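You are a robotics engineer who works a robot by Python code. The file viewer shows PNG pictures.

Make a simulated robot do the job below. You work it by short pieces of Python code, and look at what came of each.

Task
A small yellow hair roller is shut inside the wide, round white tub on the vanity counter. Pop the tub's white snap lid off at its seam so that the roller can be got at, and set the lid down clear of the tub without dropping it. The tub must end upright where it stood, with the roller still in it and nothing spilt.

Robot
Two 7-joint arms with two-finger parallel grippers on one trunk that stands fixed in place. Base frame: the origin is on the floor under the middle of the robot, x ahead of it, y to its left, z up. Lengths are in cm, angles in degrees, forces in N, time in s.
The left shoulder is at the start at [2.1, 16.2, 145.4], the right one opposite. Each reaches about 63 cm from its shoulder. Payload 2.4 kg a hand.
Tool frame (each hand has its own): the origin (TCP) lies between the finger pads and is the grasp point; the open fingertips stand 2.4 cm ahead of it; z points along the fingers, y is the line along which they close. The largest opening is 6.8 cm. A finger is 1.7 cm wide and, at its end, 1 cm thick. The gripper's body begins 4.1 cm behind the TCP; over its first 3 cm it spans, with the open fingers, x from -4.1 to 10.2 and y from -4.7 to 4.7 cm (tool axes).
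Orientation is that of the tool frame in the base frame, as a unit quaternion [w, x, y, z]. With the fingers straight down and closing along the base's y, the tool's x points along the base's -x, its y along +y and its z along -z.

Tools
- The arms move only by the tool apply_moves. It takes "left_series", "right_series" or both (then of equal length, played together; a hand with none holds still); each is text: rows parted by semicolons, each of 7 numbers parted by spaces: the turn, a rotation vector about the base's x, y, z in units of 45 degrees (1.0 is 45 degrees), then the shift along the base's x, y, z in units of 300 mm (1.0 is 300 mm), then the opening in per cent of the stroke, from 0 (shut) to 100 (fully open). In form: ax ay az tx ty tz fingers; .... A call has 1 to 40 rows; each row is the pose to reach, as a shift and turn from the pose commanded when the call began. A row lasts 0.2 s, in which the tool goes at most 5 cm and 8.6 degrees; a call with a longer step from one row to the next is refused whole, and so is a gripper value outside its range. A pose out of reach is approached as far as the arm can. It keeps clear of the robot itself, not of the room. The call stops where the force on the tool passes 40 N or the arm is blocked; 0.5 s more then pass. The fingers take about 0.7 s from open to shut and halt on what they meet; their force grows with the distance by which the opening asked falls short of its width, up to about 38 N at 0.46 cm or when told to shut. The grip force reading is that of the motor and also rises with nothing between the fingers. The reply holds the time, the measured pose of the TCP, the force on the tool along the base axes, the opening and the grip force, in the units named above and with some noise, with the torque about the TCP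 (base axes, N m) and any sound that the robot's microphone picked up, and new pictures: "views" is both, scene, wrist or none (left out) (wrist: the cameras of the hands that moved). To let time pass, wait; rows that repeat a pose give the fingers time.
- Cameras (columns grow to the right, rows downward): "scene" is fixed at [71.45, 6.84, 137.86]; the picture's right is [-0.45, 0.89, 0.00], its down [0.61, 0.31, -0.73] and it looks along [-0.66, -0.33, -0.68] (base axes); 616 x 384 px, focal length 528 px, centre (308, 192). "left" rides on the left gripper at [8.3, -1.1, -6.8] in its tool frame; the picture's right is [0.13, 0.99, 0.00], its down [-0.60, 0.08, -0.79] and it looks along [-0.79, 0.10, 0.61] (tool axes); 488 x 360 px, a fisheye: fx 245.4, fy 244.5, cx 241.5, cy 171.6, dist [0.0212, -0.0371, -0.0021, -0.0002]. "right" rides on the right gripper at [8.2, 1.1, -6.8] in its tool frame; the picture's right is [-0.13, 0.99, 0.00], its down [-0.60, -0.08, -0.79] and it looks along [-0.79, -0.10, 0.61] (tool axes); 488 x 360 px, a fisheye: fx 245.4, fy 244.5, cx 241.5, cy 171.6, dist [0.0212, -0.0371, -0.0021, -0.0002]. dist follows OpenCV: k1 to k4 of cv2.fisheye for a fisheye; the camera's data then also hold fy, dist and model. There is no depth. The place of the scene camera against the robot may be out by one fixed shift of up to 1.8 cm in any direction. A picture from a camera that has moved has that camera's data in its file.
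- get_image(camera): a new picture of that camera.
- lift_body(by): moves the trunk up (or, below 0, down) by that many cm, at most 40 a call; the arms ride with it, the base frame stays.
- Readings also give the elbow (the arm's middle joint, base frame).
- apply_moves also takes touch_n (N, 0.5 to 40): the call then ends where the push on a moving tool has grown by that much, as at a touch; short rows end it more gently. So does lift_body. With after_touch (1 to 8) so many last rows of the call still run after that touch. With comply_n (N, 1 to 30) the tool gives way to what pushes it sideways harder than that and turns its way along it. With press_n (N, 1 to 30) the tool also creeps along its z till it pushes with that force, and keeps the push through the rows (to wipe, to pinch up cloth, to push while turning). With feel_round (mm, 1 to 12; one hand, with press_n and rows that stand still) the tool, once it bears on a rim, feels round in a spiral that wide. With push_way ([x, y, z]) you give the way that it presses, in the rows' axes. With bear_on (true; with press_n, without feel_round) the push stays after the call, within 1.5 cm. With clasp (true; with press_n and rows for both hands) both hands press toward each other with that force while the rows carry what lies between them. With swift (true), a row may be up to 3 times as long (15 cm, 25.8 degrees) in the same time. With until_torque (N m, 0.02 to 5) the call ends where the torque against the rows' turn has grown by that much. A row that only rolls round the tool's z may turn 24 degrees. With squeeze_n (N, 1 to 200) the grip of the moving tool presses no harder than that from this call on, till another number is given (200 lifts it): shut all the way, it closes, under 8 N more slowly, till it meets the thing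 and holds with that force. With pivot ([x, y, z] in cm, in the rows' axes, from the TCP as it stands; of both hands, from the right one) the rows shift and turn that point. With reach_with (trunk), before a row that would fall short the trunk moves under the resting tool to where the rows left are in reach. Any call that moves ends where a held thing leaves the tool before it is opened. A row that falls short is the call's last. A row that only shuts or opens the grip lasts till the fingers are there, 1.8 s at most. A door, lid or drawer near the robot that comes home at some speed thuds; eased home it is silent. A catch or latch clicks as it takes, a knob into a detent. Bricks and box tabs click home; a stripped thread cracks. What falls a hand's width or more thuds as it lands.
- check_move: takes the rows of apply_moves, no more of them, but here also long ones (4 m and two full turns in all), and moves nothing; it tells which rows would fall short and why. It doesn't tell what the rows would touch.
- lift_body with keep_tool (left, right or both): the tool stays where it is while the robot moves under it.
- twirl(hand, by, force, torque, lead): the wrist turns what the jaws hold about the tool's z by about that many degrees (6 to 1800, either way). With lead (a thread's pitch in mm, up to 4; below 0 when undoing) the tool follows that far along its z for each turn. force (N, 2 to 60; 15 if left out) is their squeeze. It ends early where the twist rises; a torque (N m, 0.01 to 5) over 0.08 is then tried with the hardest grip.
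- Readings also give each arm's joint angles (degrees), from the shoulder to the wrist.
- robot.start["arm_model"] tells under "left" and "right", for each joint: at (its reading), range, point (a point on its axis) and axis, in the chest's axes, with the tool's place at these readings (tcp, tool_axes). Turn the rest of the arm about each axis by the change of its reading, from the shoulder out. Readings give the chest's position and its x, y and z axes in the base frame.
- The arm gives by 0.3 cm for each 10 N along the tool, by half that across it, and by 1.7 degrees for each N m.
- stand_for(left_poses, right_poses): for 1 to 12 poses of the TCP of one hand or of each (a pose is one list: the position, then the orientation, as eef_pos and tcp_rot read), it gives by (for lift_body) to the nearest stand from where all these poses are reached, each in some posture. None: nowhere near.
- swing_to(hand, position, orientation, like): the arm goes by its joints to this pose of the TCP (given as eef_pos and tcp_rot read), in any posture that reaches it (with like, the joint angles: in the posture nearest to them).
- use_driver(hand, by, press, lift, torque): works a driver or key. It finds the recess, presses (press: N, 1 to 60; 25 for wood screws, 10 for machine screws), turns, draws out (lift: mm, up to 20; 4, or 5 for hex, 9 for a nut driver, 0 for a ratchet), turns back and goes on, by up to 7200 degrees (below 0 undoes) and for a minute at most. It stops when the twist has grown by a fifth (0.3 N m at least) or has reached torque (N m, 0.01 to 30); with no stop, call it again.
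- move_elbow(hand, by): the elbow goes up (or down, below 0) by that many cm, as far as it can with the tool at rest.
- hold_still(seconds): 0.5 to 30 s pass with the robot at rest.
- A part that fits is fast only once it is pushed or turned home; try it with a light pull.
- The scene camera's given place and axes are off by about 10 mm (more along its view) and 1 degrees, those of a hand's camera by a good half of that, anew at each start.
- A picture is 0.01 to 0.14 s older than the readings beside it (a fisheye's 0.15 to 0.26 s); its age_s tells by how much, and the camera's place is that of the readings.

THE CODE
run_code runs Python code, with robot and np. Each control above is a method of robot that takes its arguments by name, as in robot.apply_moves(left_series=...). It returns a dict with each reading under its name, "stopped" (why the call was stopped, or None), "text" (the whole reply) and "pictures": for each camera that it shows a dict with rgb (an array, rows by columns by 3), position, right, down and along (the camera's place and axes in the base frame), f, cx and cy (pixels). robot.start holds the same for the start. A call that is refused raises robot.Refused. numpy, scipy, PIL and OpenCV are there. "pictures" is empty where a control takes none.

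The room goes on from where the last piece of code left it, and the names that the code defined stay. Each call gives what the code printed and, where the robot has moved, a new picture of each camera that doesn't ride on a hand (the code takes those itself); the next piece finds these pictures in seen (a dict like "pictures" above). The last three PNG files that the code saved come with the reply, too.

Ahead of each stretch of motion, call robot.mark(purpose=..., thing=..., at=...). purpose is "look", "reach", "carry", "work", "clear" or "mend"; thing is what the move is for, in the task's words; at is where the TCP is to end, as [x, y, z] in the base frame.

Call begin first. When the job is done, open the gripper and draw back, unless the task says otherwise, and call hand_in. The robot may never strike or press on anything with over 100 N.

Request:
begin()

```text
The code runs in /workdir/runs/start0.
t: 0.0
left_eef_pos: [22.66, -0.79, 106.9]
left_tcp_rot: [-0.001, 0.0, 1.0, 0.0]
left_force: [0.2, 0.2, 0.1]
left_torque: [-0.02, 0.02, 0.02]
left_opening: 6.78
left_finger_force: 0.0
left_joint angles: [5.8, 0.4, -43.2, 97.7, 4.1, -101.3, 43.8]
left_elbow: [6.31, 14.72, 121.77]
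right_eef_pos: [21.01, -25.2, 105.97]
right_tcp_rot: [-0.001, -0.001, 1.0, -0.001]
right_force: [-0.9, 0.1, 0.3]
right_torque: [-0.02, -0.03, -0.02]
right_opening: 6.8
right_finger_force: 0.1
right_joint angles: [-12.9, 45.4, -15.8, 110.2, 37.5, -81.5, 25.4]
right_elbow: [0.73, -32.89, 127.71]
trunk travel left (down, up): [-66.6, 18.3]
chest position: [0.38, -0.25, 145.32]
chest axes: [[1.0, 0.0002, -0.0067], [-0.0002, 1.0, 0.0018], [0.0067, -0.0018, 1.0]]
at 0 s; pictures: scene
```

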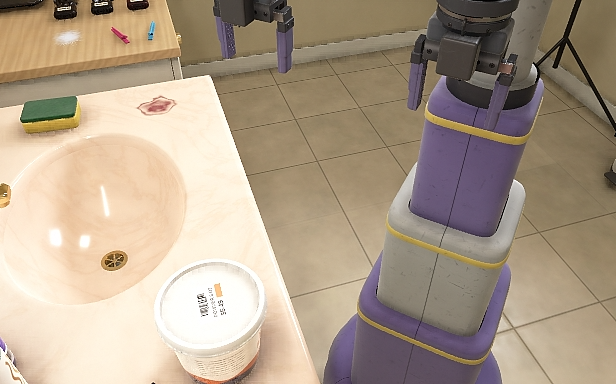

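```python
from PIL import Image
import cv2
print({k:v for k,v in robot.start.items() if k not in ('pictures','text')})
def save(p,name,s=2):
    im=Image.fromarray(p['rgb']); im=im.resize((im.width*s,im.height*s),Image.LANCZOS); im.save(name)
P={}
for c in ['scene','left','right']:
    r=robot.get_image(camera=c)
    p=r['pictures'][c]; P[c]=p
    print(c,{k:v for k,v in p.items() if k!='rgb'})
    save(p,c+'.png')
```

```text
{'stopped': None, 't': 0.0, 'left_eef_pos': [22.66, -0.79, 106.9], 'left_tcp_rot': [-0.001, 0.0, 1.0, 0.0], 'left_force': [0.2, 0.2, 0.1], 'left_torque': [-0.02, 0.02, 0.02], 'left_opening': 6.78, 'left_finger_force': 0.0, 'left_joint angles': [5.8, 0.4, -43.2, 97.7, 4.1, -101.3, 43.8], 'left_elbow': [6.31, 14.72, 121.77], 'right_eef_pos': [21.01, -25.2, 105.97], 'right_tcp_rot': [-0.001, -0.001, 1.0, -0.001], 'right_force': [-0.9, 0.1, 0.3], 'right_torque': [-0.02, -0.03, -0.02], 'right_opening': 6.8, 'right_finger_force': 0.1, 'right_joint angles': [-12.9, 45.4, -15.8, 110.2, 37.5, -81.5, 25.4], 'right_elbow': [0.73, -32.89, 127.71], 'trunk travel left (down, up)': [-66.6, 18.3], 'chest position': [0.38, -0.25, 145.32], 'chest axes': [[1.0, 0.0002, -0.0067], [-0.0002, 1.0, 0.0018], [0.0067, -0.0018, 1.0]], 'arm_model': {'left': {'at': [5.76, 0.39, -43.16, 97.67, 4.1, -101.34, 43.84], 'range': [[-66.0, 170.0], [-23.0, 147.0], [-147.0, 147.0], [2.0, 144.0], [-164.0, 164.0], [-115.0, 115.0], [-172.0, 172.0]], 'point': [[1.68, 10.37, 0.01], [1.68, 16.48, 0.0], [2.42, 16.52, -7.14], [6.04, 14.81, -23.61], [11.54, 9.79, -24.73], [22.14, -0.4, -21.67], [22.19, -0.41, -27.17]], 'axis': [[0.0, -1.0, 0.0018], [0.9947, 0.0002, 0.1025], [-0.1025, -0.0051, 0.9947], [-0.6799, -0.7296, -0.0738], [-0.7059, 0.6784, -0.2035], [-0.6924, -0.7215, -0.0037], [-0.0077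, 0.0022, 1.0]], 'slides': [False, False, False, False, False, False, False], 'tcp': [22.27, -0.43, -38.27], 'tool_axes': [[-1.0, -0.0004, -0.0077], [-0.0004, 1.0, -0.0022], [0.0077, -0.0022, -1.0]]}, 'right': {'at': [-12.94, 45.38, -15.83, 110.18, 37.55, -81.47, 25.43], 'range': [[-66.0, 170.0], [-23.0, 147.0], [-147.0, 147.0], [2.0, 144.0], [-164.0, 164.0], [-115.0, 115.0], [-172.0, 172.0]], 'point': [[1.68, -9.85, 0.05], [1.68, -15.97, 0.06], [0.56, -21.08, -4.85], [0.3, -32.52, -17.35], [7.04, -31.1, -20.4], [20.46, -24.71, -22.54], [20.51, -24.73, -28.04]], 'axis': [[0.0, -1.0, 0.0018], [-0.9751, 0.0004, 0.2219], [-0.1559, -0.7129, -0.6837], [0.4179, -0.6747, 0.6083], [0.8938, 0.4251, -0.1425], [0.4304, -0.9026, 0.0065], [0.008, -0.0034, -1.0]], 'slides': [False, False, False, False, False, False, False], 'tcp': [20.59, -24.77, -39.14], 'tool_axes': [[-1.0, -0.0011, -0.008], [-0.0011, 1.0, -0.0034], [0.008, -0.0034, -1.0]]}}}
scene {'position': array([ 71.45,   6.84, 137.86]), 'right': array([-0.4489,  0.8936,  0.    ]), 'down': array([ 0.6074,  0.3051, -0.7334]), 'along': array([-0.6554, -0.3292, -0.6798]), 'f': 527.5, 'cx': 308.0, 'cy': 192.0, 'age_s': 0.067}
left {'position': array([ 14.48,  -1.93, 113.58]), 'right': array([-0.1297,  0.9915,  0.0026]), 'down': array([0.6054, 0.0771, 0.7921]), 'along': array([ 0.7852,  0.1043, -0.6103]), 'f': 245.4, 'cx': 241.5, 'cy': 171.6, 'fy': 244.5, 'dist': array([ 0.0212, -0.0371, -0.0021, -0.0002]), 'model': 'fisheye', 'age_s': 0.202}
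right {'position': array([ 12.72, -24.  , 112.61]), 'right': array([1.287e-01, 9.917e-01, 9.000e-04]), 'down': array([ 0.6045, -0.0791,  0.7927]), 'along': array([ 0.7861, -0.1014, -0.6096]), 'f': 245.4, 'cx': 241.5, 'cy': 171.6, 'fy': 244.5, 'dist': array([ 0.0212, -0.0371, -0.0021, -0.0002]), 'model': 'fisheye', 'age_s': 0.167}
at 0 s; pictures: scene.png, left.png, right.png
```

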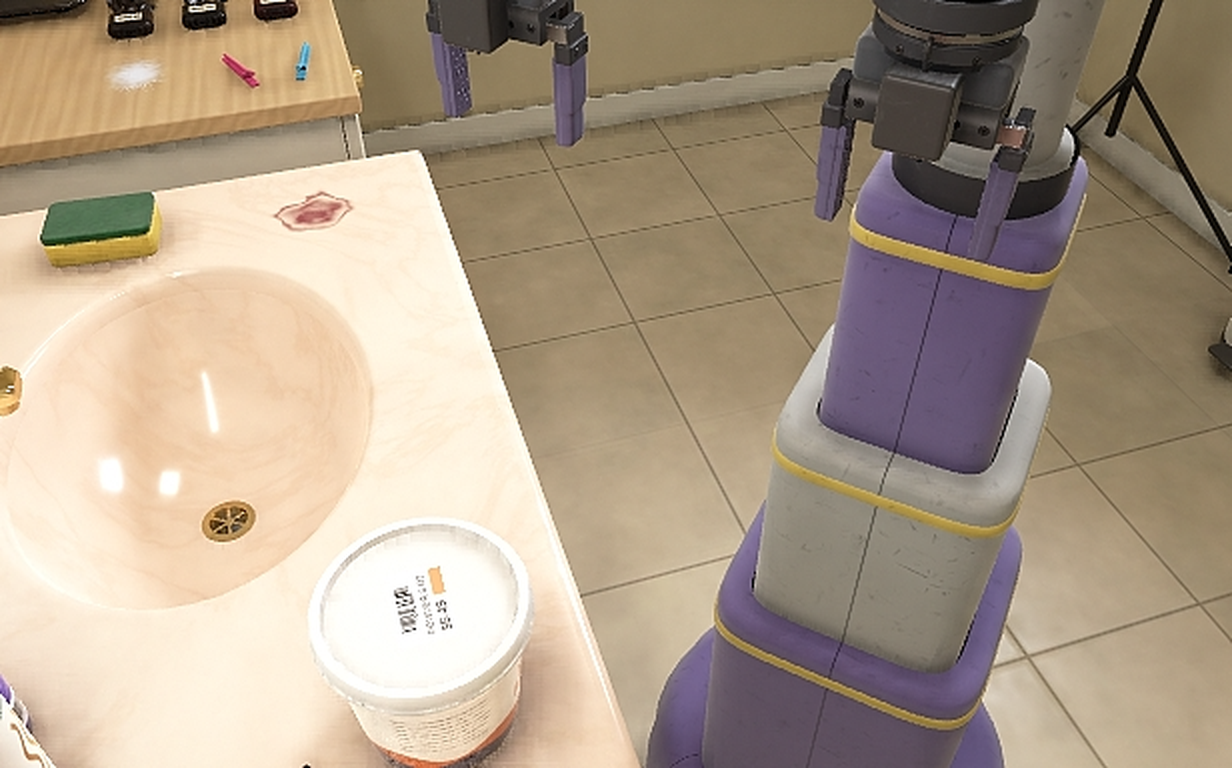

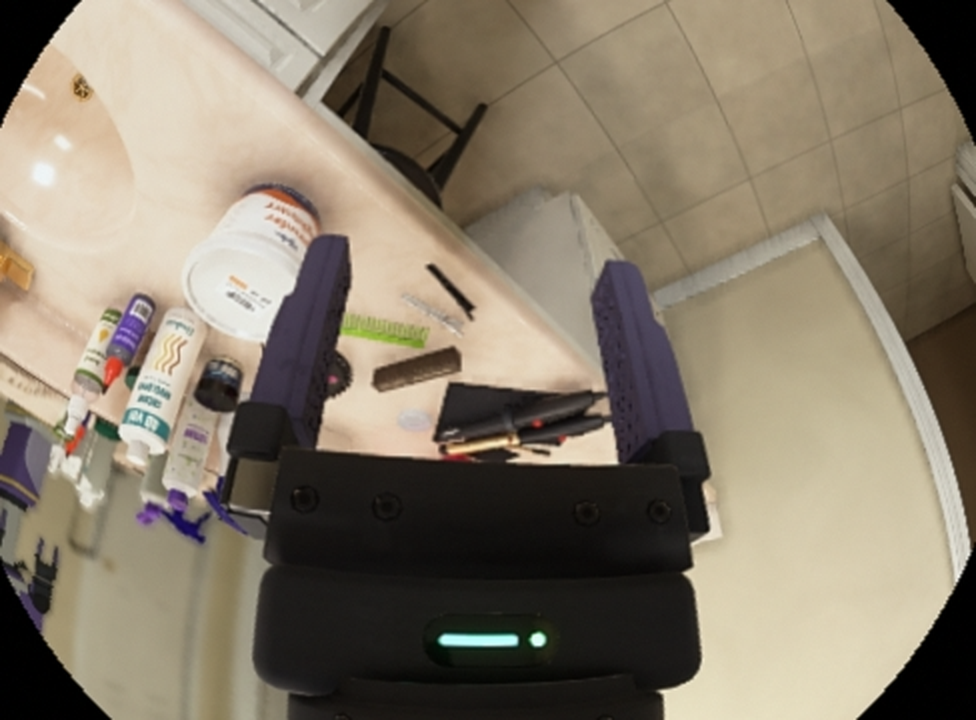

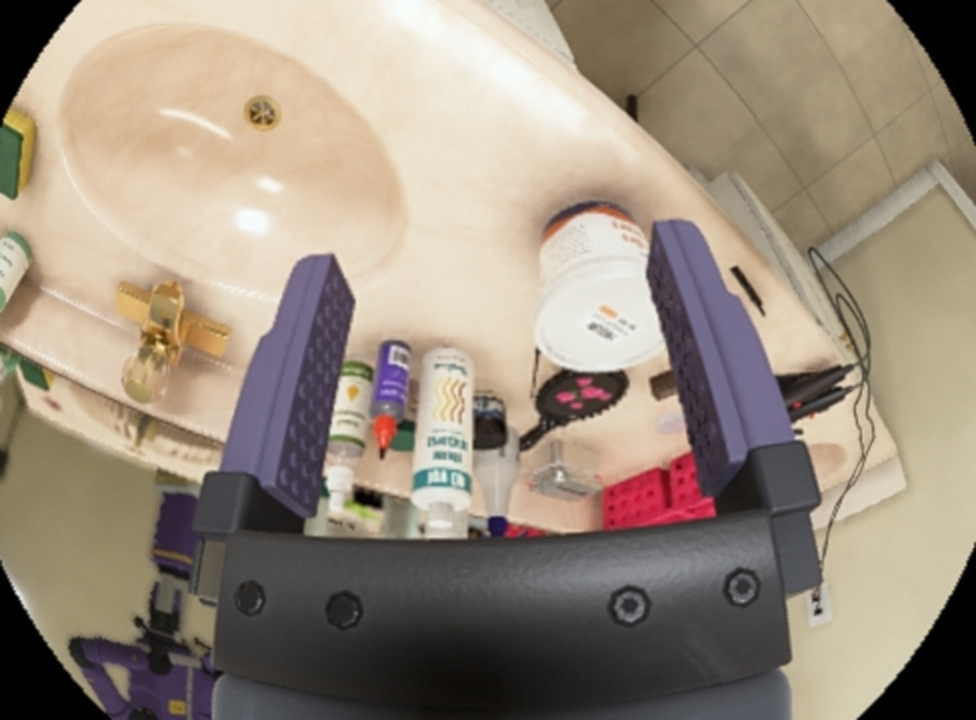

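```python
def crop(p,box,name,s=6,rot=False):
    im=Image.fromarray(p['rgb']).crop(box); im=im.resize((im.width*s,im.height*s),Image.BICUBIC)
    if rot: im=im.rotate(180)
    im.save(name)
crop(P['scene'],(130,240,310,384),'a.png',6)
crop(P['left'],(70,70,200,200),'b.png',7)
crop(P['right'],(240,80,370,210),'c.png',7)
```

```text
at 0 s; pictures: a.png, b.png, c.png
```

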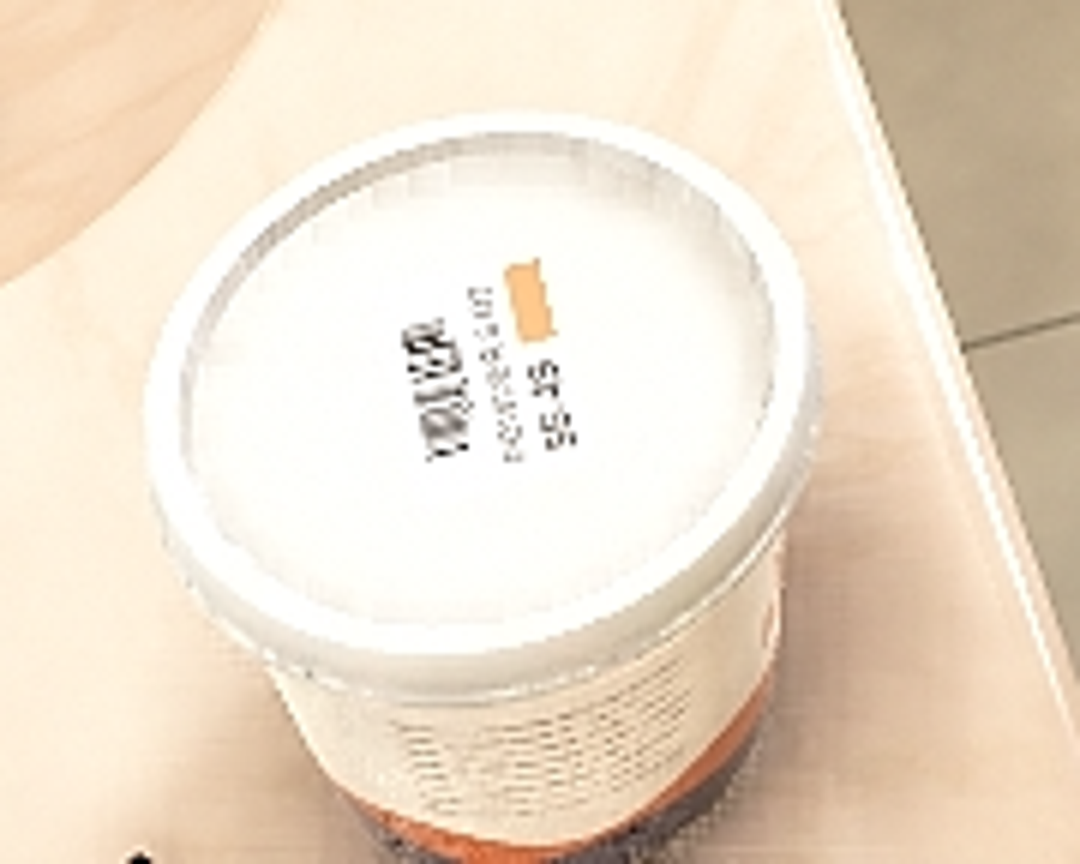

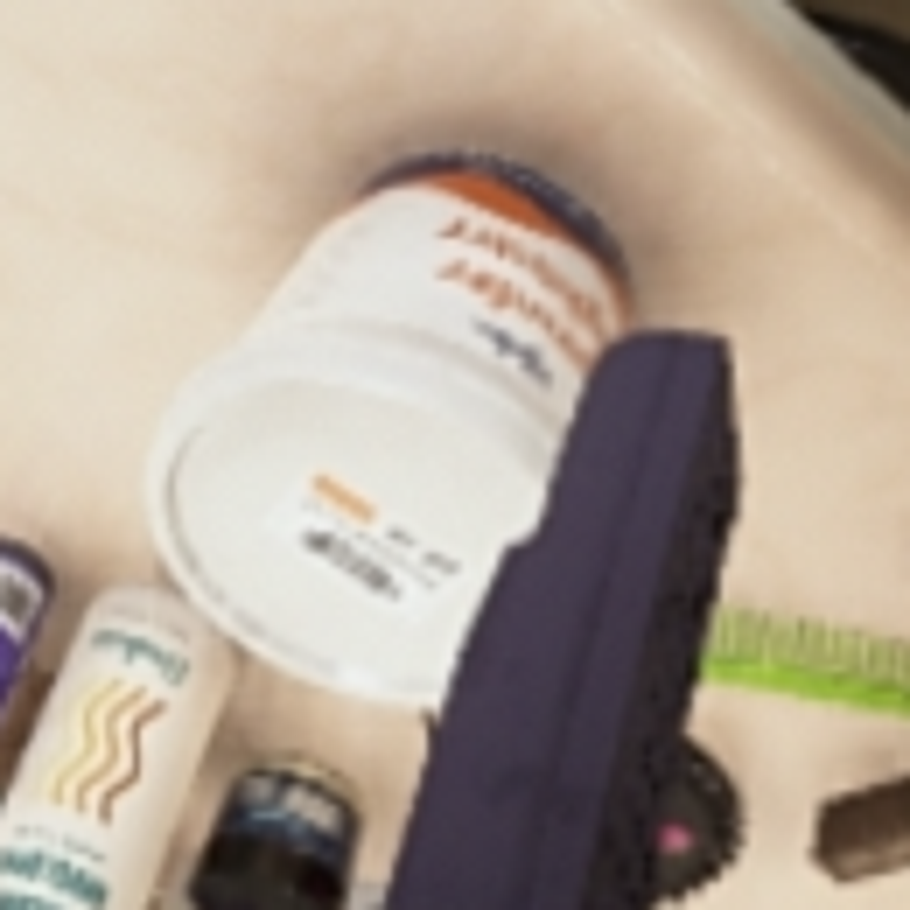

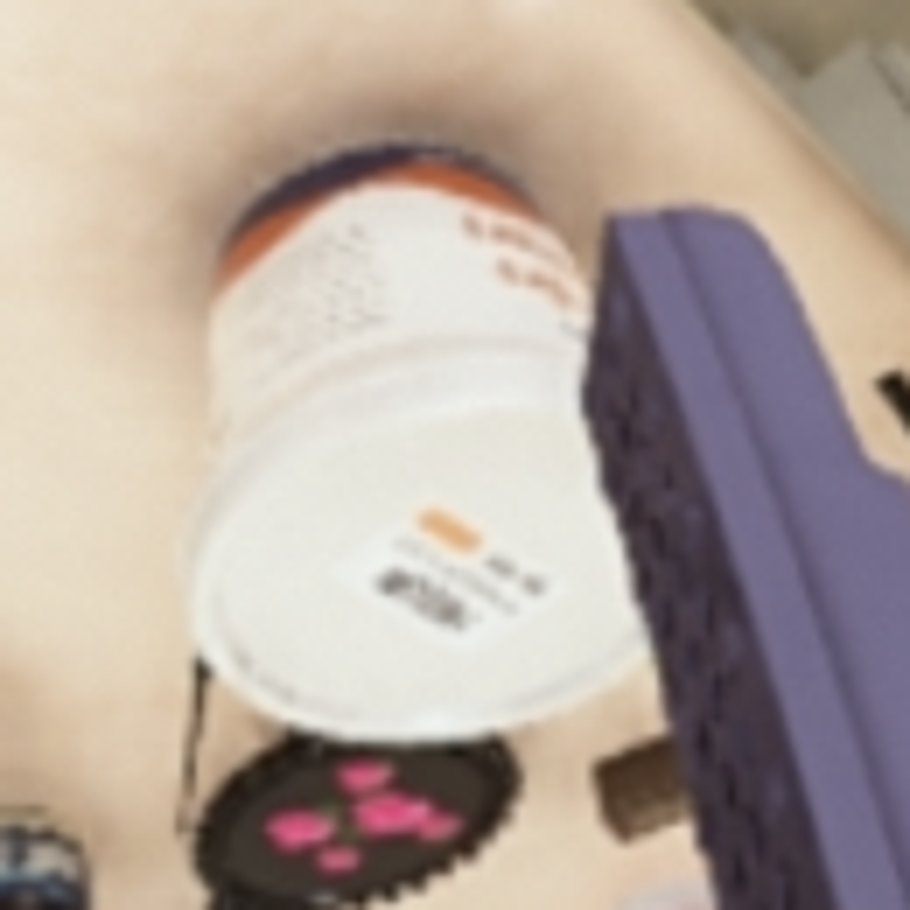

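```python
def ray(p,u,v):
    if p.get('model')=='fisheye':
        K=np.array([[p['f'],0,p['cx']],[0,p['fy'],p['cy']],[0,0,1]])
        xd=(u-p['cx'])/p['f']; yd=(v-p['cy'])/p['fy']; td=np.hypot(xd,yd); k=p['dist']; th=td
        for i in range(30):
            f=th*(1+k[0]*th**2+k[1]*th**4+k[2]*th**6+k[3]*th**8)-td
            df=1+3*k[0]*th**2+5*k[1]*th**4+7*k[2]*th**6+9*k[3]*th**8
            th-=f/df
        s=np.sin(th)/max(td,1e-9); c=np.array([xd*s,yd*s,np.cos(th)])
    else:
        c=np.array([(u-p['cx'])/p['f'],(v-p['cy'])/p['f'],1.0])
    d=c[0]*p['right']+c[1]*p['down']+c[2]*p['along']
    return np.array(p['position'],float), d/np.linalg.norm(d)
def proj(p,X):
    X=np.atleast_2d(np.array(X,float))-p['position']
    x=X@p['right'];y=X@p['down'];z=X@p['along']
    if p.get('model')=='fisheye':
        r=np.hypot(x,y); th=np.arctan2(r,z); k=p['dist']
        td=th*(1+k[0]*th**2+k[1]*th**4+k[2]*th**6+k[3]*th**8)
        return np.stack([p['cx']+p['f']*td*x/np.maximum(r,1e-9),p['cy']+p['fy']*td*y/np.maximum(r,1e-9)],1)
    return np.stack([p['cx']+p['f']*x/z,p['cy']+p['f']*y/z],1)
def tri(rs):
    A=np.zeros((3,3));b=np.zeros(3)
    for o,d in rs:
        M=np.eye(3)-np.outer(d,d);A+=M;b+=M@o
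    X=np.linalg.solve(A,b)
    return X,[round(float(np.linalg.norm(np.cross(X-o,d))),2) for o,d in rs]
def onz(p,u,v,z):
    o,d=ray(p,u,v); return o+d*(z-o[2])/d[2]
S=lambda x,y:(130+x/6-.5,240+y/6-.5)
L=lambda x,y:(70+x/7-.5,70+y/7-.5)
R=lambda x,y:(240+x/7-.5,80+y/7-.5)
for nm,s,l,r in [('orange',(529,301),(343,499),(449,531)),('bar',(437,388),(352,562),(425,600))]:
    rs=[ray(P['scene'],*S(*s)),ray(P['left'],*L(*l)),ray(P['right'],*R(*r))]
    print(nm,tri(rs),tri(rs[1:]),tri(rs[:2]),tri(rs[::2]))
rs=[ray(P['scene'],228/2-.5,521/2-.5),ray(P['left'],80/2-.5,87/2-.5),ray(P['right'],261/2-.5,112/2-.5)]
print('drain',tri(rs),tri(rs[1:]))
```

```text
orange (array([ 42.57575351, -18.50024303,  87.51360735]), [0.88, 0.23, 0.67]) (array([ 41.95112073, -17.98592492,  87.82311876]), [0.09, 0.09]) (array([ 42.7854708 , -18.91595177,  87.39530433]), [0.52, 0.52]) (array([ 42.55402849, -18.59237127,  87.63405621]), [0.77, 0.77])
bar (array([ 45.02152912, -18.92707516,  87.4377663 ]), [0.91, 0.29, 0.67]) (array([ 44.30755605, -18.38940469,  87.77198899]), [0.01, 0.01]) (array([ 45.20305232, -19.37873416,  87.25530892]), [0.55, 0.55]) (array([ 45.04365903, -19.0010359 ,  87.62477737]), [0.78, 0.78])
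drain (array([ 31.79447536, -52.24800012,  62.71406339]), [0.79, 0.91, 0.94]) (array([ 32.09922264, -52.54582008,  61.64308519]), [0.82, 0.82])
at 0 s; pictures: none, as the robot has not moved
```

```python
from scipy.optimize import least_squares
def circ(pts):
    pts=np.array(pts)[:,:2]
    f=lambda q:np.hypot(*(pts-q[:2]).T)-q[2]
    r=least_squares(f,[*pts.mean(0),5]); return r.x.round(2),np.abs(r.fun).max().round(2)
sc=[(145,420),(175,320),(250,225),(370,145),(520,112),(650,135),(760,210),(806,320),(795,400),(740,510),(640,600),(520,650),(420,655),(300,630),(200,555)]
for z in [87,87.7,88.4]:
    print(z,'scene',circ([onz(P['scene'],*S(*q),z) for q in sc]))
    print(z,'left',circ([onz(P['left'],*L(*q),z) for q in [(148,500),(165,570),(230,640),(320,688),(420,706),(165,430),(230,375),(320,358),(420,372),(520,425)]]))
    print(z,'right',circ([onz(P['right'],*R(*q),z) for q in [(190,600),(205,660),(280,722),(400,743),(520,728),(640,665),(215,520),(290,445),(400,398),(500,385),(580,392)]]))
for z in [75,76,77,78,79,80]:
    a=[onz(P['left'],*L(*q),z) for q in [(362,190),(400,163),(460,150),(530,165),(590,208),(628,270)]]
    b=[onz(P['right'],*R(*q),z) for q in [(222,250),(250,205),(320,160),(400,143),(470,155),(525,195)]]
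    print(z,circ(a),circ(b),circ(a+b))
```

```text
87 scene (array([ 44.05, -19.68,   6.27]), np.float64(0.13))
87 left (array([ 44.89, -18.1 ,   6.4 ]), np.float64(0.32))
87 right (array([ 44.82, -17.4 ,   6.64]), np.float64(0.18))
87.7 scene (array([ 44.43, -19.32,   6.18]), np.float64(0.13))
87.7 left (array([ 44.09, -17.68,   6.24]), np.float64(0.32))
87.7 right (array([ 43.94, -17.58,   6.46]), np.float64(0.17))
88.4 scene (array([ 44.81, -18.95,   6.1 ]), np.float64(0.12))
88.4 left (array([ 43.29, -17.25,   6.07]), np.float64(0.31))
88.4 right (array([ 43.06, -17.76,   6.27]), np.float64(0.17))
75 (array([ 45.87, -19.04,   4.57]), np.float64(0.04)) (array([ 45.46, -17.48,   4.89]), np.float64(0.04)) (array([ 44.96, -18.23,   4.18]), np.float64(1.08))
76 (array([ 45.06, -18.59,   4.45]), np.float64(0.04)) (array([ 44.58, -17.66,   4.76]), np.float64(0.04)) (array([ 44.31, -18.12,   4.2 ]), np.float64(0.78))
77 (array([ 44.25, -18.15,   4.33]), np.float64(0.04)) (array([ 43.71, -17.83,   4.63]), np.float64(0.03)) (array([ 43.74, -18.02,   4.3 ]), np.float64(0.49))
78 (array([ 43.43, -17.71,   4.22]), np.float64(0.04)) (array([ 42.84, -18.  ,   4.5 ]), np.float64(0.03)) (array([ 43.28, -17.95,   4.5 ]), np.float64(0.55))
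79 (array([ 42.62, -17.26,   4.1 ]), np.float64(0.03)) (array([ 41.97, -18.18,   4.37]), np.float64(0.03)) (array([ 42.99, -17.91,   4.84]), np.float64(0.89))
80 (array([ 41.8 , -16.82,   3.98]), np.float64(0.03)) (array([ 41.1 , -18.35,   4.24]), np.float64(0.03)) (array([ 42.88, -17.92,   5.38]), np.float64(1.17))
at 0 s; pictures: none, as the robot has not moved
```

```python
def avg(c,n=6):
    ps=[robot.get_image(camera=c)['pictures'][c] for i in range(n)]
    p=dict(ps[-1]); p['f32']=np.mean([q['rgb'].astype(np.float32) for q in ps],0); p['rgb']=p['f32'].round().astype(np.uint8)
    for k in ['position','right','down','along']: p[k]=np.mean([q[k] for q in ps],0)
    return p
def top(p,z,name,xr=(10,90),yr=(-70,30),s=10):
    xs=np.arange(xr[1],xr[0],-1/s); ys=np.arange(yr[1],yr[0],-1/s)
    X,Y=np.meshgrid(xs,ys,indexing='ij')
    uv=proj(p,np.stack([X.ravel(),Y.ravel(),np.full(X.size,z)],1)).astype(np.float32)
    im=cv2.remap(p['rgb'],uv[:,0].reshape(X.shape),uv[:,1].reshape(X.shape),cv2.INTER_CUBIC)
    for x in range(xr[0],xr[1]+1,10):
        v=int((xr[1]-x)*s); cv2.line(im,(0,v),(im.shape[1],v),(0,120,255),1); cv2.putText(im,'x%d'%x,(2,v-2),0,0.45,(255,0,0),1)
    for y in range(yr[0],yr[1]+1,10):
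        u=int((yr[1]-y)*s); cv2.line(im,(u,0),(u,im.shape[0]),(0,120,255),1); cv2.putText(im,'y%d'%y,(u+2,12),0,0.45,(255,0,0),1)
    Image.fromarray(im).save(name)
for c in P: top(P[c],77.6,'top_'+c+'.png')
```

```text
at 0 s; pictures: top_scene.png, top_left.png, top_right.png
```

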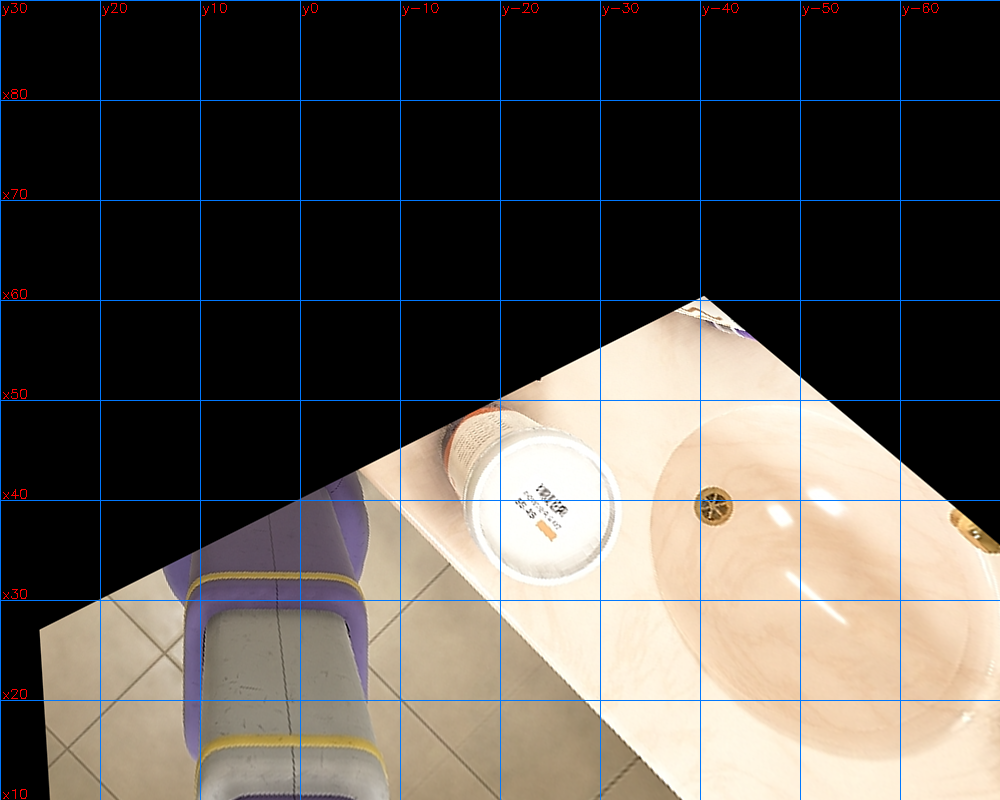

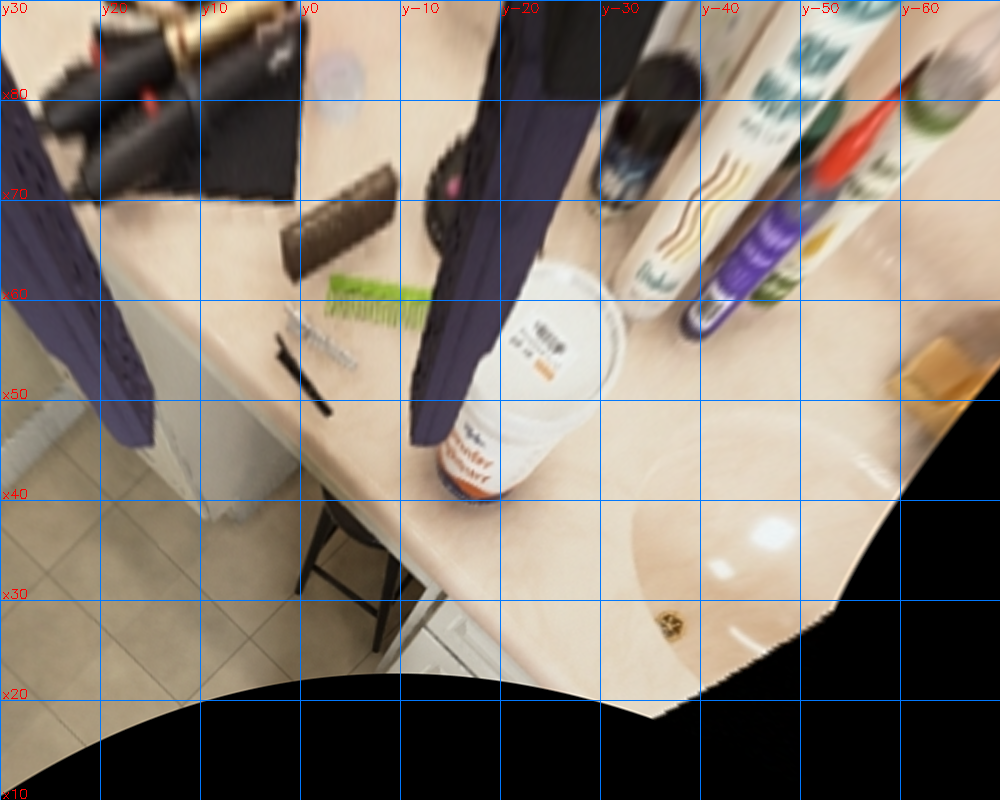

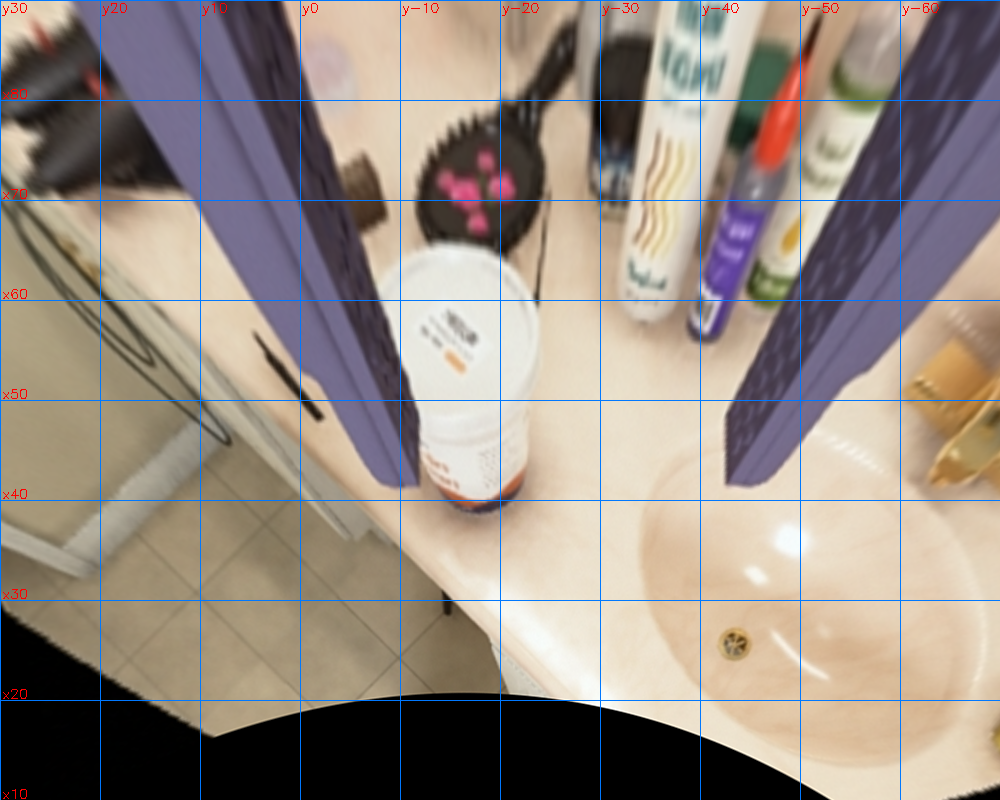

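```python
A0={c:avg(c,8) for c in ['scene','left','right']}
def enh(p,box,name,s=8,lo=None,hi=None,rot=False,ch=None):
    a=p['f32'][box[1]:box[3],box[0]:box[2]] if 'f32' in p else p['rgb'][box[1]:box[3],box[0]:box[2]].astype(np.float32)
    if ch is not None: a=a[...,ch]
    a=cv2.resize(a,None,fx=s,fy=s,interpolation=cv2.INTER_CUBIC)
    a=np.clip((a-lo)/(hi-lo),0,1)*255
    im=Image.fromarray(a.astype(np.uint8))
    if rot: im=im.rotate(180)
    im.save(name)
enh(A0['scene'],(140,245,280,384),'a.png',7,150,255)
enh(A0['left'],(80,80,180,180),'b.png',9,170,240)
enh(A0['right'],(255,95,355,195),'c.png',9,180,245)
```

```text
at 0 s; pictures: a.png, b.png, c.png
```

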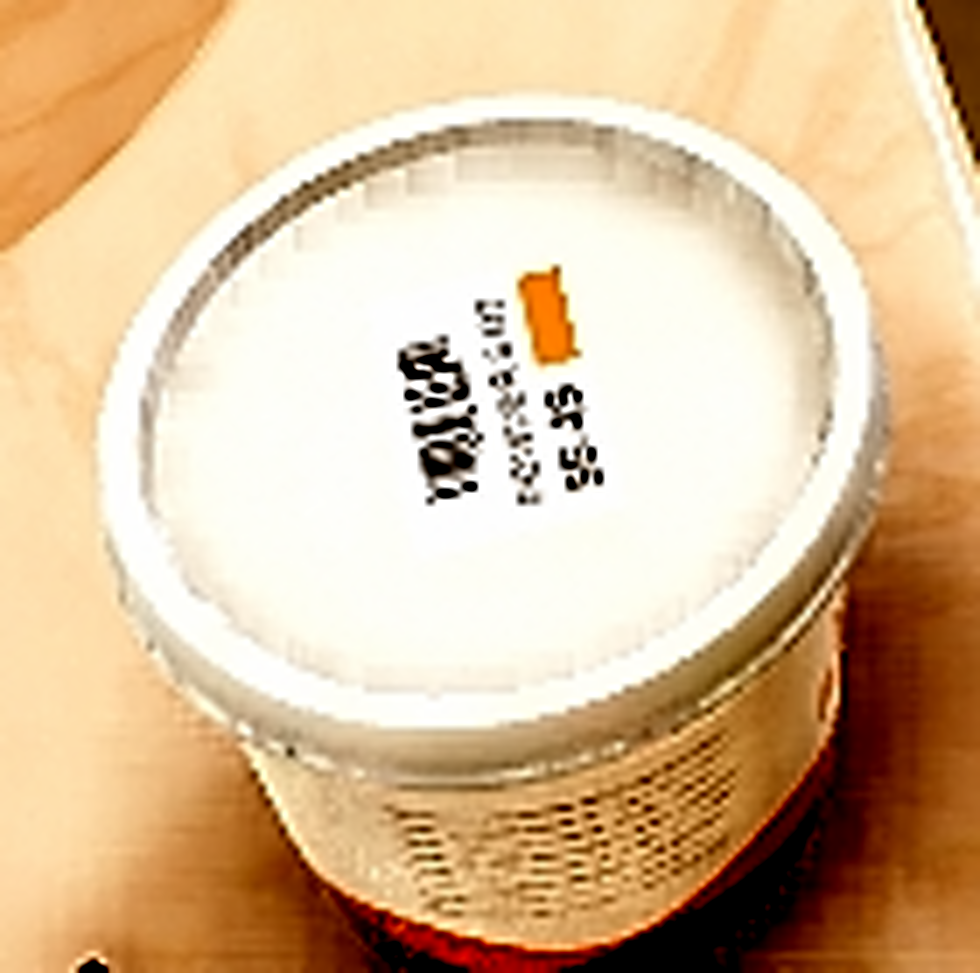

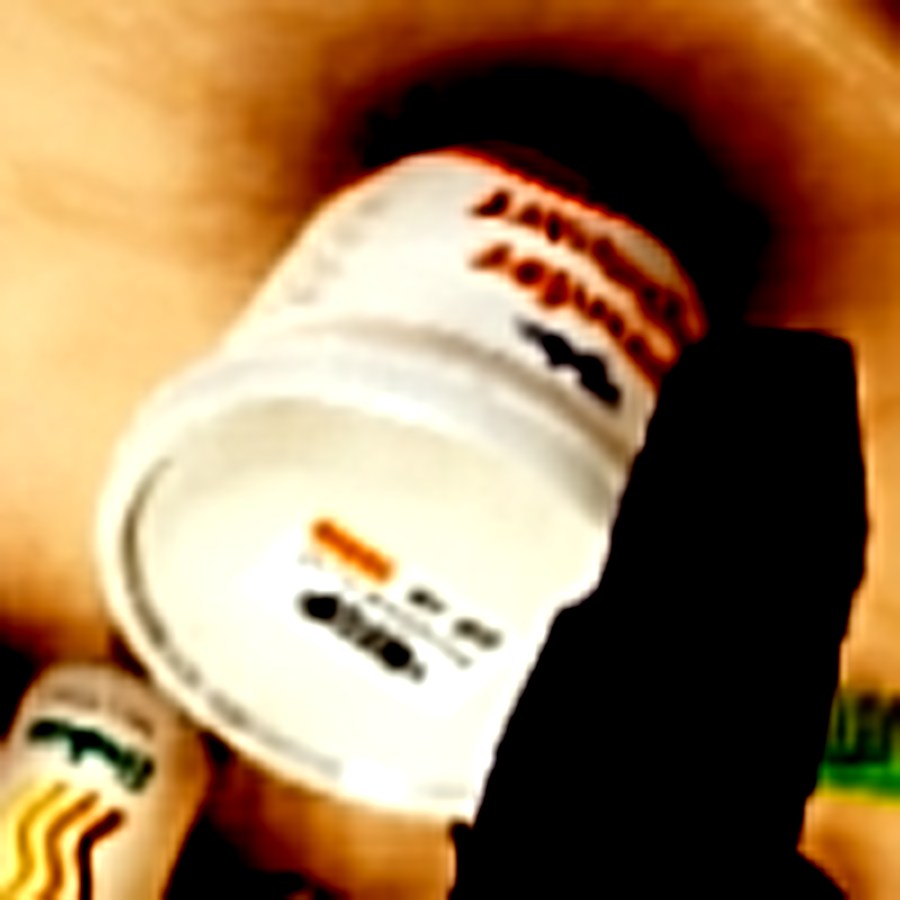

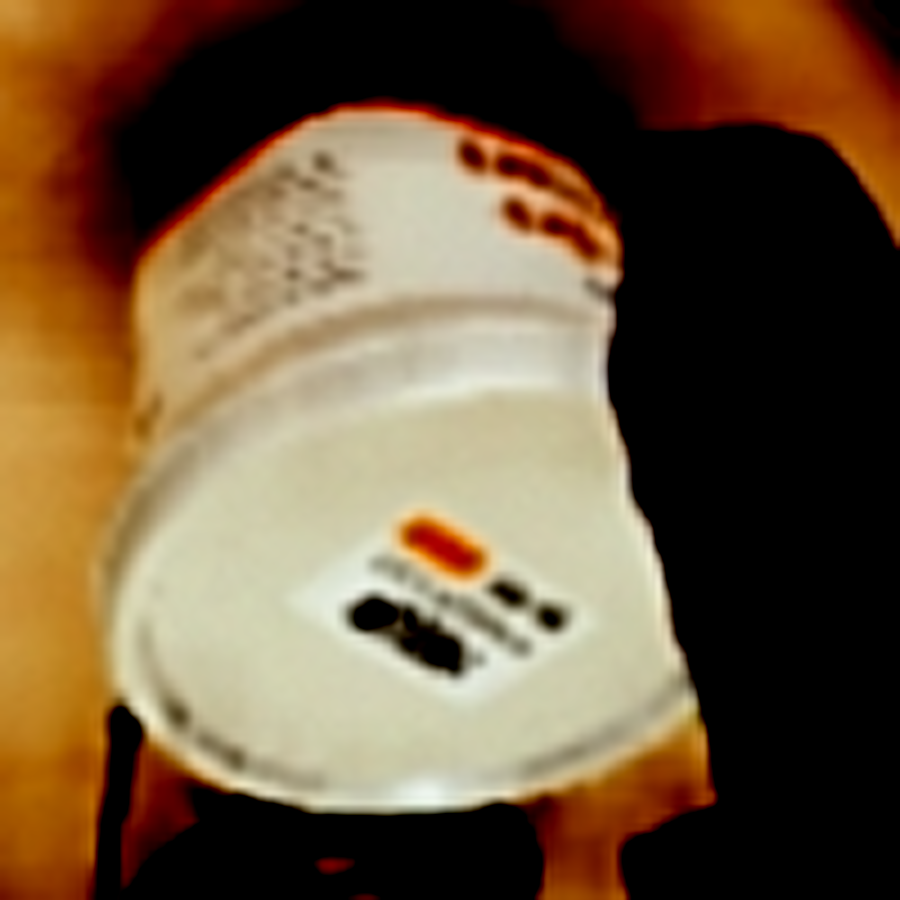

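```python
from scipy.spatial.transform import Rotation as Ro, Slerp
def q2R(q): return Ro.from_quat([q[1],q[2],q[3],q[0]])
def R2q(r):
    q=r.as_quat(); return [float(q[3]),float(q[0]),float(q[1]),float(q[2])]
C=np.array([43.4,-17.6]); ZC=77.5
def ori(az,pitch,hand):
    # hand stands at azimuth az of the tub and points at its axis, pitched down by pitch; jaws close in the vertical plane; camera on the robot's side
    a=np.radians(az);p=np.radians(pitch)
    z=np.array([-np.cos(a)*np.cos(p),-np.sin(a)*np.cos(p),-np.sin(p)])
    x=np.array([-np.sin(a),np.cos(a),0.])*(1 if hand=='left' else -1)
    return Ro.from_matrix(np.stack([x,np.cross(z,x),z],1))
def tip_pose(az,rad,z,pitch,hand,haz=None):
    r=ori(az if haz is None else haz,pitch,hand); a=np.radians(az)
    tip=np.array([C[0]+rad*np.cos(a),C[1]+rad*np.sin(a),z])
    return tip-2.4*r.as_matrix()[:,2], r
def pl(p): return [float(v) for v in p[0]]+R2q(p[1])
for azl,azr in [(95,260),(100,256),(103,256),(105,250),(110,250)]:
    l=tip_pose(azl,5.4,84.8,-10,'left'); r=tip_pose(azr,5.0,87.3,30,'right')
    try: print(azl,azr,robot.stand_for(left_poses=[pl(l)],right_poses=[pl(r)])['text'])
    except Exception as e: print(e)
AM=robot.start['arm_model']
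def fk(hand,q):
    m=AM[hand]; Rm=np.eye(3); t=np.zeros(3); pts=[]
    for i in range(7):
        p=np.array(m['point'][i]);a=np.array(m['axis'][i]);a=a/np.linalg.norm(a)
        pts.append(Rm@p+t)
        Ri=Ro.from_rotvec(a*np.radians(q[i]-m['at'][i])).as_matrix()
        t=t+Rm@(p-Ri@p); Rm=Rm@Ri
    return Rm@np.array(m['tcp'])+t, Ro.from_matrix(Rm@np.array(m['tool_axes']).T), np.array(pts)
def ik(hand,pose,zs,q0):
    ch=np.array([0.38,-0.25,zs]); rg=np.array(AM[hand]['range'])
    def f(q):
        p,r,_=fk(hand,q); return np.r_[p+ch-pose[0],(r*pose[1].inv()).as_rotvec()*30,(q-q0)*0.002]
    s=least_squares(f,np.clip(q0,rg[:,0]+2.1,rg[:,1]-2.1),bounds=(rg[:,0]+2,rg[:,1]-2))
    return s.x.round(0),np.abs(s.fun[:6]).max().round(2),(fk(hand,s.x)[2][[3,5]]+ch).round(1).tolist()
for zs in [105,102,99]:
    print(zs,ik('left',tip_pose(100,5.4,84.8,-10,'left'),zs,np.array(AM['left']['at'])))
    print(zs,ik('right',tip_pose(256,5.0,87.3,30,'right'),zs,np.array(AM['right']['at'])))
for zs in [135,130,125]:
  for h in ['left','right']:
    print(zs,h,ik(h,(np.array(robot.start[h+'_eef_pos']),q2R(robot.start[h+'_tcp_rot'])),zs,np.array(AM[h]['at'])))
crop(A0['scene'],(390,0,540,140),'a.png',7)
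crop(A0['left'],(110,105,210,245),'b.png',7)
crop(A0['right'],(310,95,420,265),'c.png',6)
```

```text
95 260 by: -60.0
100 256 by: -50.0
103 256 by: -50.0
105 250 by: -50.0
110 250 by: -50.0
105 (array([ 39., -19.,  18.,  39.,  76., -78., -16.]), np.float64(0.0), [[18.4, 9.0, 88.9], [39.2, 6.1, 81.5]])
105 (array([  46.,   32.,    5.,   55.,   81., -105.,   10.]), np.float64(0.0), [[18.3, -29.2, 93.0], [38.2, -38.4, 96.8]])
102 (array([ 36., -21.,  14.,  52.,  76., -78.,  -6.]), np.float64(0.0), [[17.4, 8.2, 85.3], [39.2, 6.1, 81.5]])
102 (array([  48.,   33.,    5.,   58.,   83., -107.,   16.]), np.float64(0.0), [[18.7, -29.6, 90.9], [38.2, -38.4, 96.8]])
99 (array([ 35., -21.,   9.,  61.,  76., -77.,   3.]), np.float64(0.0), [[17.1, 8.0, 82.1], [39.2, 6.1, 81.5]])
99 (array([  52.,   34.,    5.,   60.,   84., -110.,   20.]), np.float64(0.0), [[19.2, -29.8, 89.1], [38.2, -38.4, 96.8]])
135 left (array([  37.,   14.,  -66.,  115.,   43., -113.,   80.]), np.float64(0.0), [[17.2, 19.6, 116.6], [22.7, -0.8, 123.5]])
135 right (array([-13.,  55.,  -4., 129.,  52., -99.,  34.]), np.float64(0.0), [[1.5, -35.7, 120.9], [21.0, -25.2, 122.6]])
130 left (array([  52.,   15.,  -71.,  120.,   60., -113.,   92.]), np.float64(0.0), [[21.3, 20.1, 116.1], [22.7, -0.8, 123.5]])
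130 right (array([  -9.,   59.,    2.,  136.,   62., -107.,   38.]), np.float64(0.0), [[2.7, -36.7, 117.5], [21.0, -25.2, 122.6]])
125 left (array([  64.,   15.,  -71.,  122.,   75., -113.,  100.]), np.float64(0.0), [[23.9, 19.9, 115.5], [22.7, -0.8, 123.5]])
125 right (array([  -1.,   64.,    6.,  139.,   76., -112.,   44.]), np.float64(0.0), [[4.5, -37.9, 114.9], [21.0, -25.2, 122.6]])
at 0 s; pictures: scene, a.png, b.png, c.png
```

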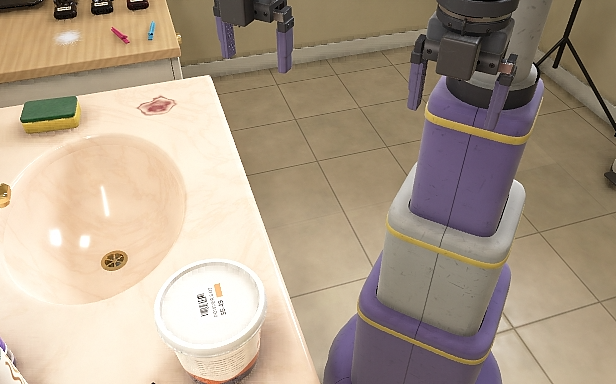

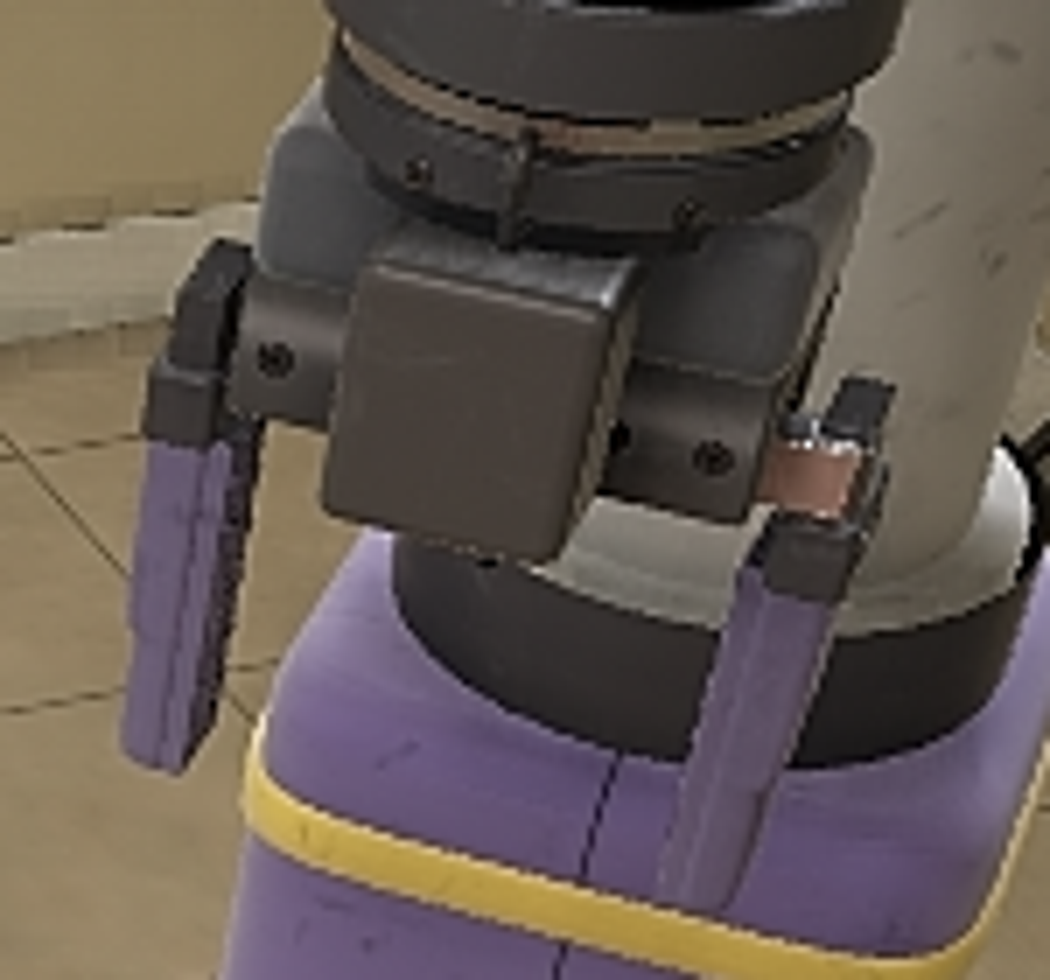

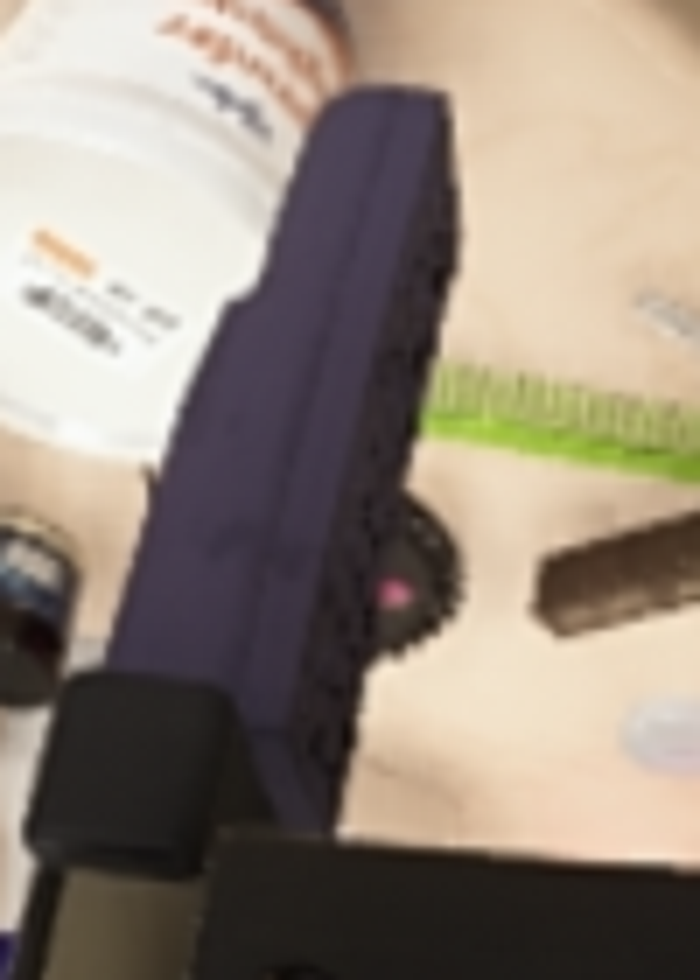

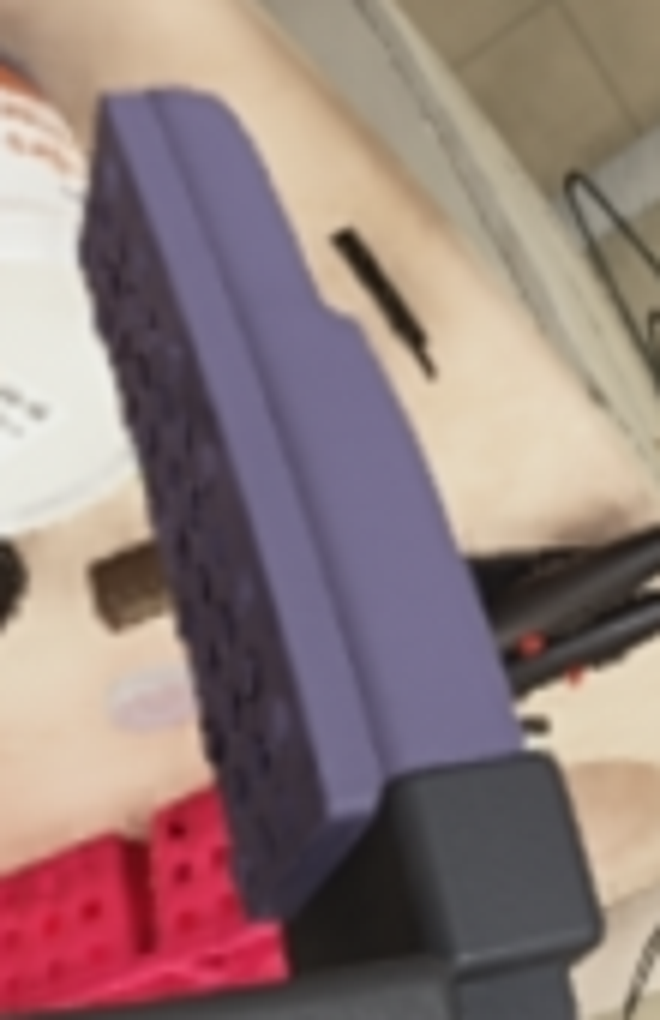

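```python
CMD={h:[np.array(robot.start[h+'_eef_pos'],float),q2R(robot.start[h+'_tcp_rot']),100.] for h in ['left','right']}
def rows_from(hand,poses):
    p0,r0,_=CMD[hand]; out=[]
    for p,r,g in poses:
        rv=np.degrees((r*r0.inv()).as_rotvec())/45; t=(np.array(p)-p0)/30
        out.append(' '.join('%.5f'%v for v in [*rv,*t])+' %.1f'%g)
    return '; '.join(out)
def ease(n): 
    s=np.arange(1,n+1)/n; return 0.5-0.5*np.cos(np.pi*s)
def line(hand,pose,g,n,smooth=True,start=None):
    p0,r0,g0=start or CMD[hand]; rv=(pose[1]*r0.inv()).as_rotvec()
    ss=ease(n) if smooth else np.arange(1,n+1)/n
    return [(p0+(pose[0]-p0)*s,Ro.from_rotvec(rv*s)*r0,g0+(g-g0)*s) for s in ss]
def show(r):
    print('t',r['t'],'stopped',r['stopped'])
    for h in ['left','right']:
        print(h,r[h+'_eef_pos'],'F',r[h+'_force'],'T',r[h+'_torque'],'open',r[h+'_opening'],r[h+'_finger_force'],'q',r[h+'_joint angles'],'el',r[h+'_elbow'])
    print({k:v for k,v in r.items() if not k.startswith(('left_','right_')) and k not in('pictures','text','t','stopped','chest axes')})
def go(left=None,right=None,check=False,**kw):
    global last
    a={}
    if left: a['left_series']=rows_from('left',left)
    if right: a['right_series']=rows_from('right',right)
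    if check:
        print(robot.check_move(**a)['text']); return
    r=robot.apply_moves(**a,**kw); last=r
    for h,ps in [('left',left),('right',right)]:
        if ps:
            if r['stopped'] or 'press_n' in kw: CMD[h]=[np.array(r[h+'_eef_pos'],float),q2R(r[h+'_tcp_rot']),ps[-1][2]]
            else: CMD[h]=[np.array(ps[-1][0]),ps[-1][1],ps[-1][2]]
            print(h,'err',(np.array(r[h+'_eef_pos'])-ps[-1][0]).round(2),np.degrees((q2R(r[h+'_tcp_rot'])*ps[-1][1].inv()).as_rotvec()).round(1))
    show(r); return r
preL=tip_pose(108,10.5,85.8+40,-8,'left'); preR=tip_pose(250,10.5,88.5+40,30,'right')
print(preL[0],preR[0])
mL=line('left',preL,25,20); mR=line('right',preR,55,20)
go(mL,mR,check=True)
```

```text
[ 39.42089837  -5.35358442 125.46598456] [ 39.09791298 -29.41988695 129.7       ]
every row is in reach
at 0 s; pictures: scene
```

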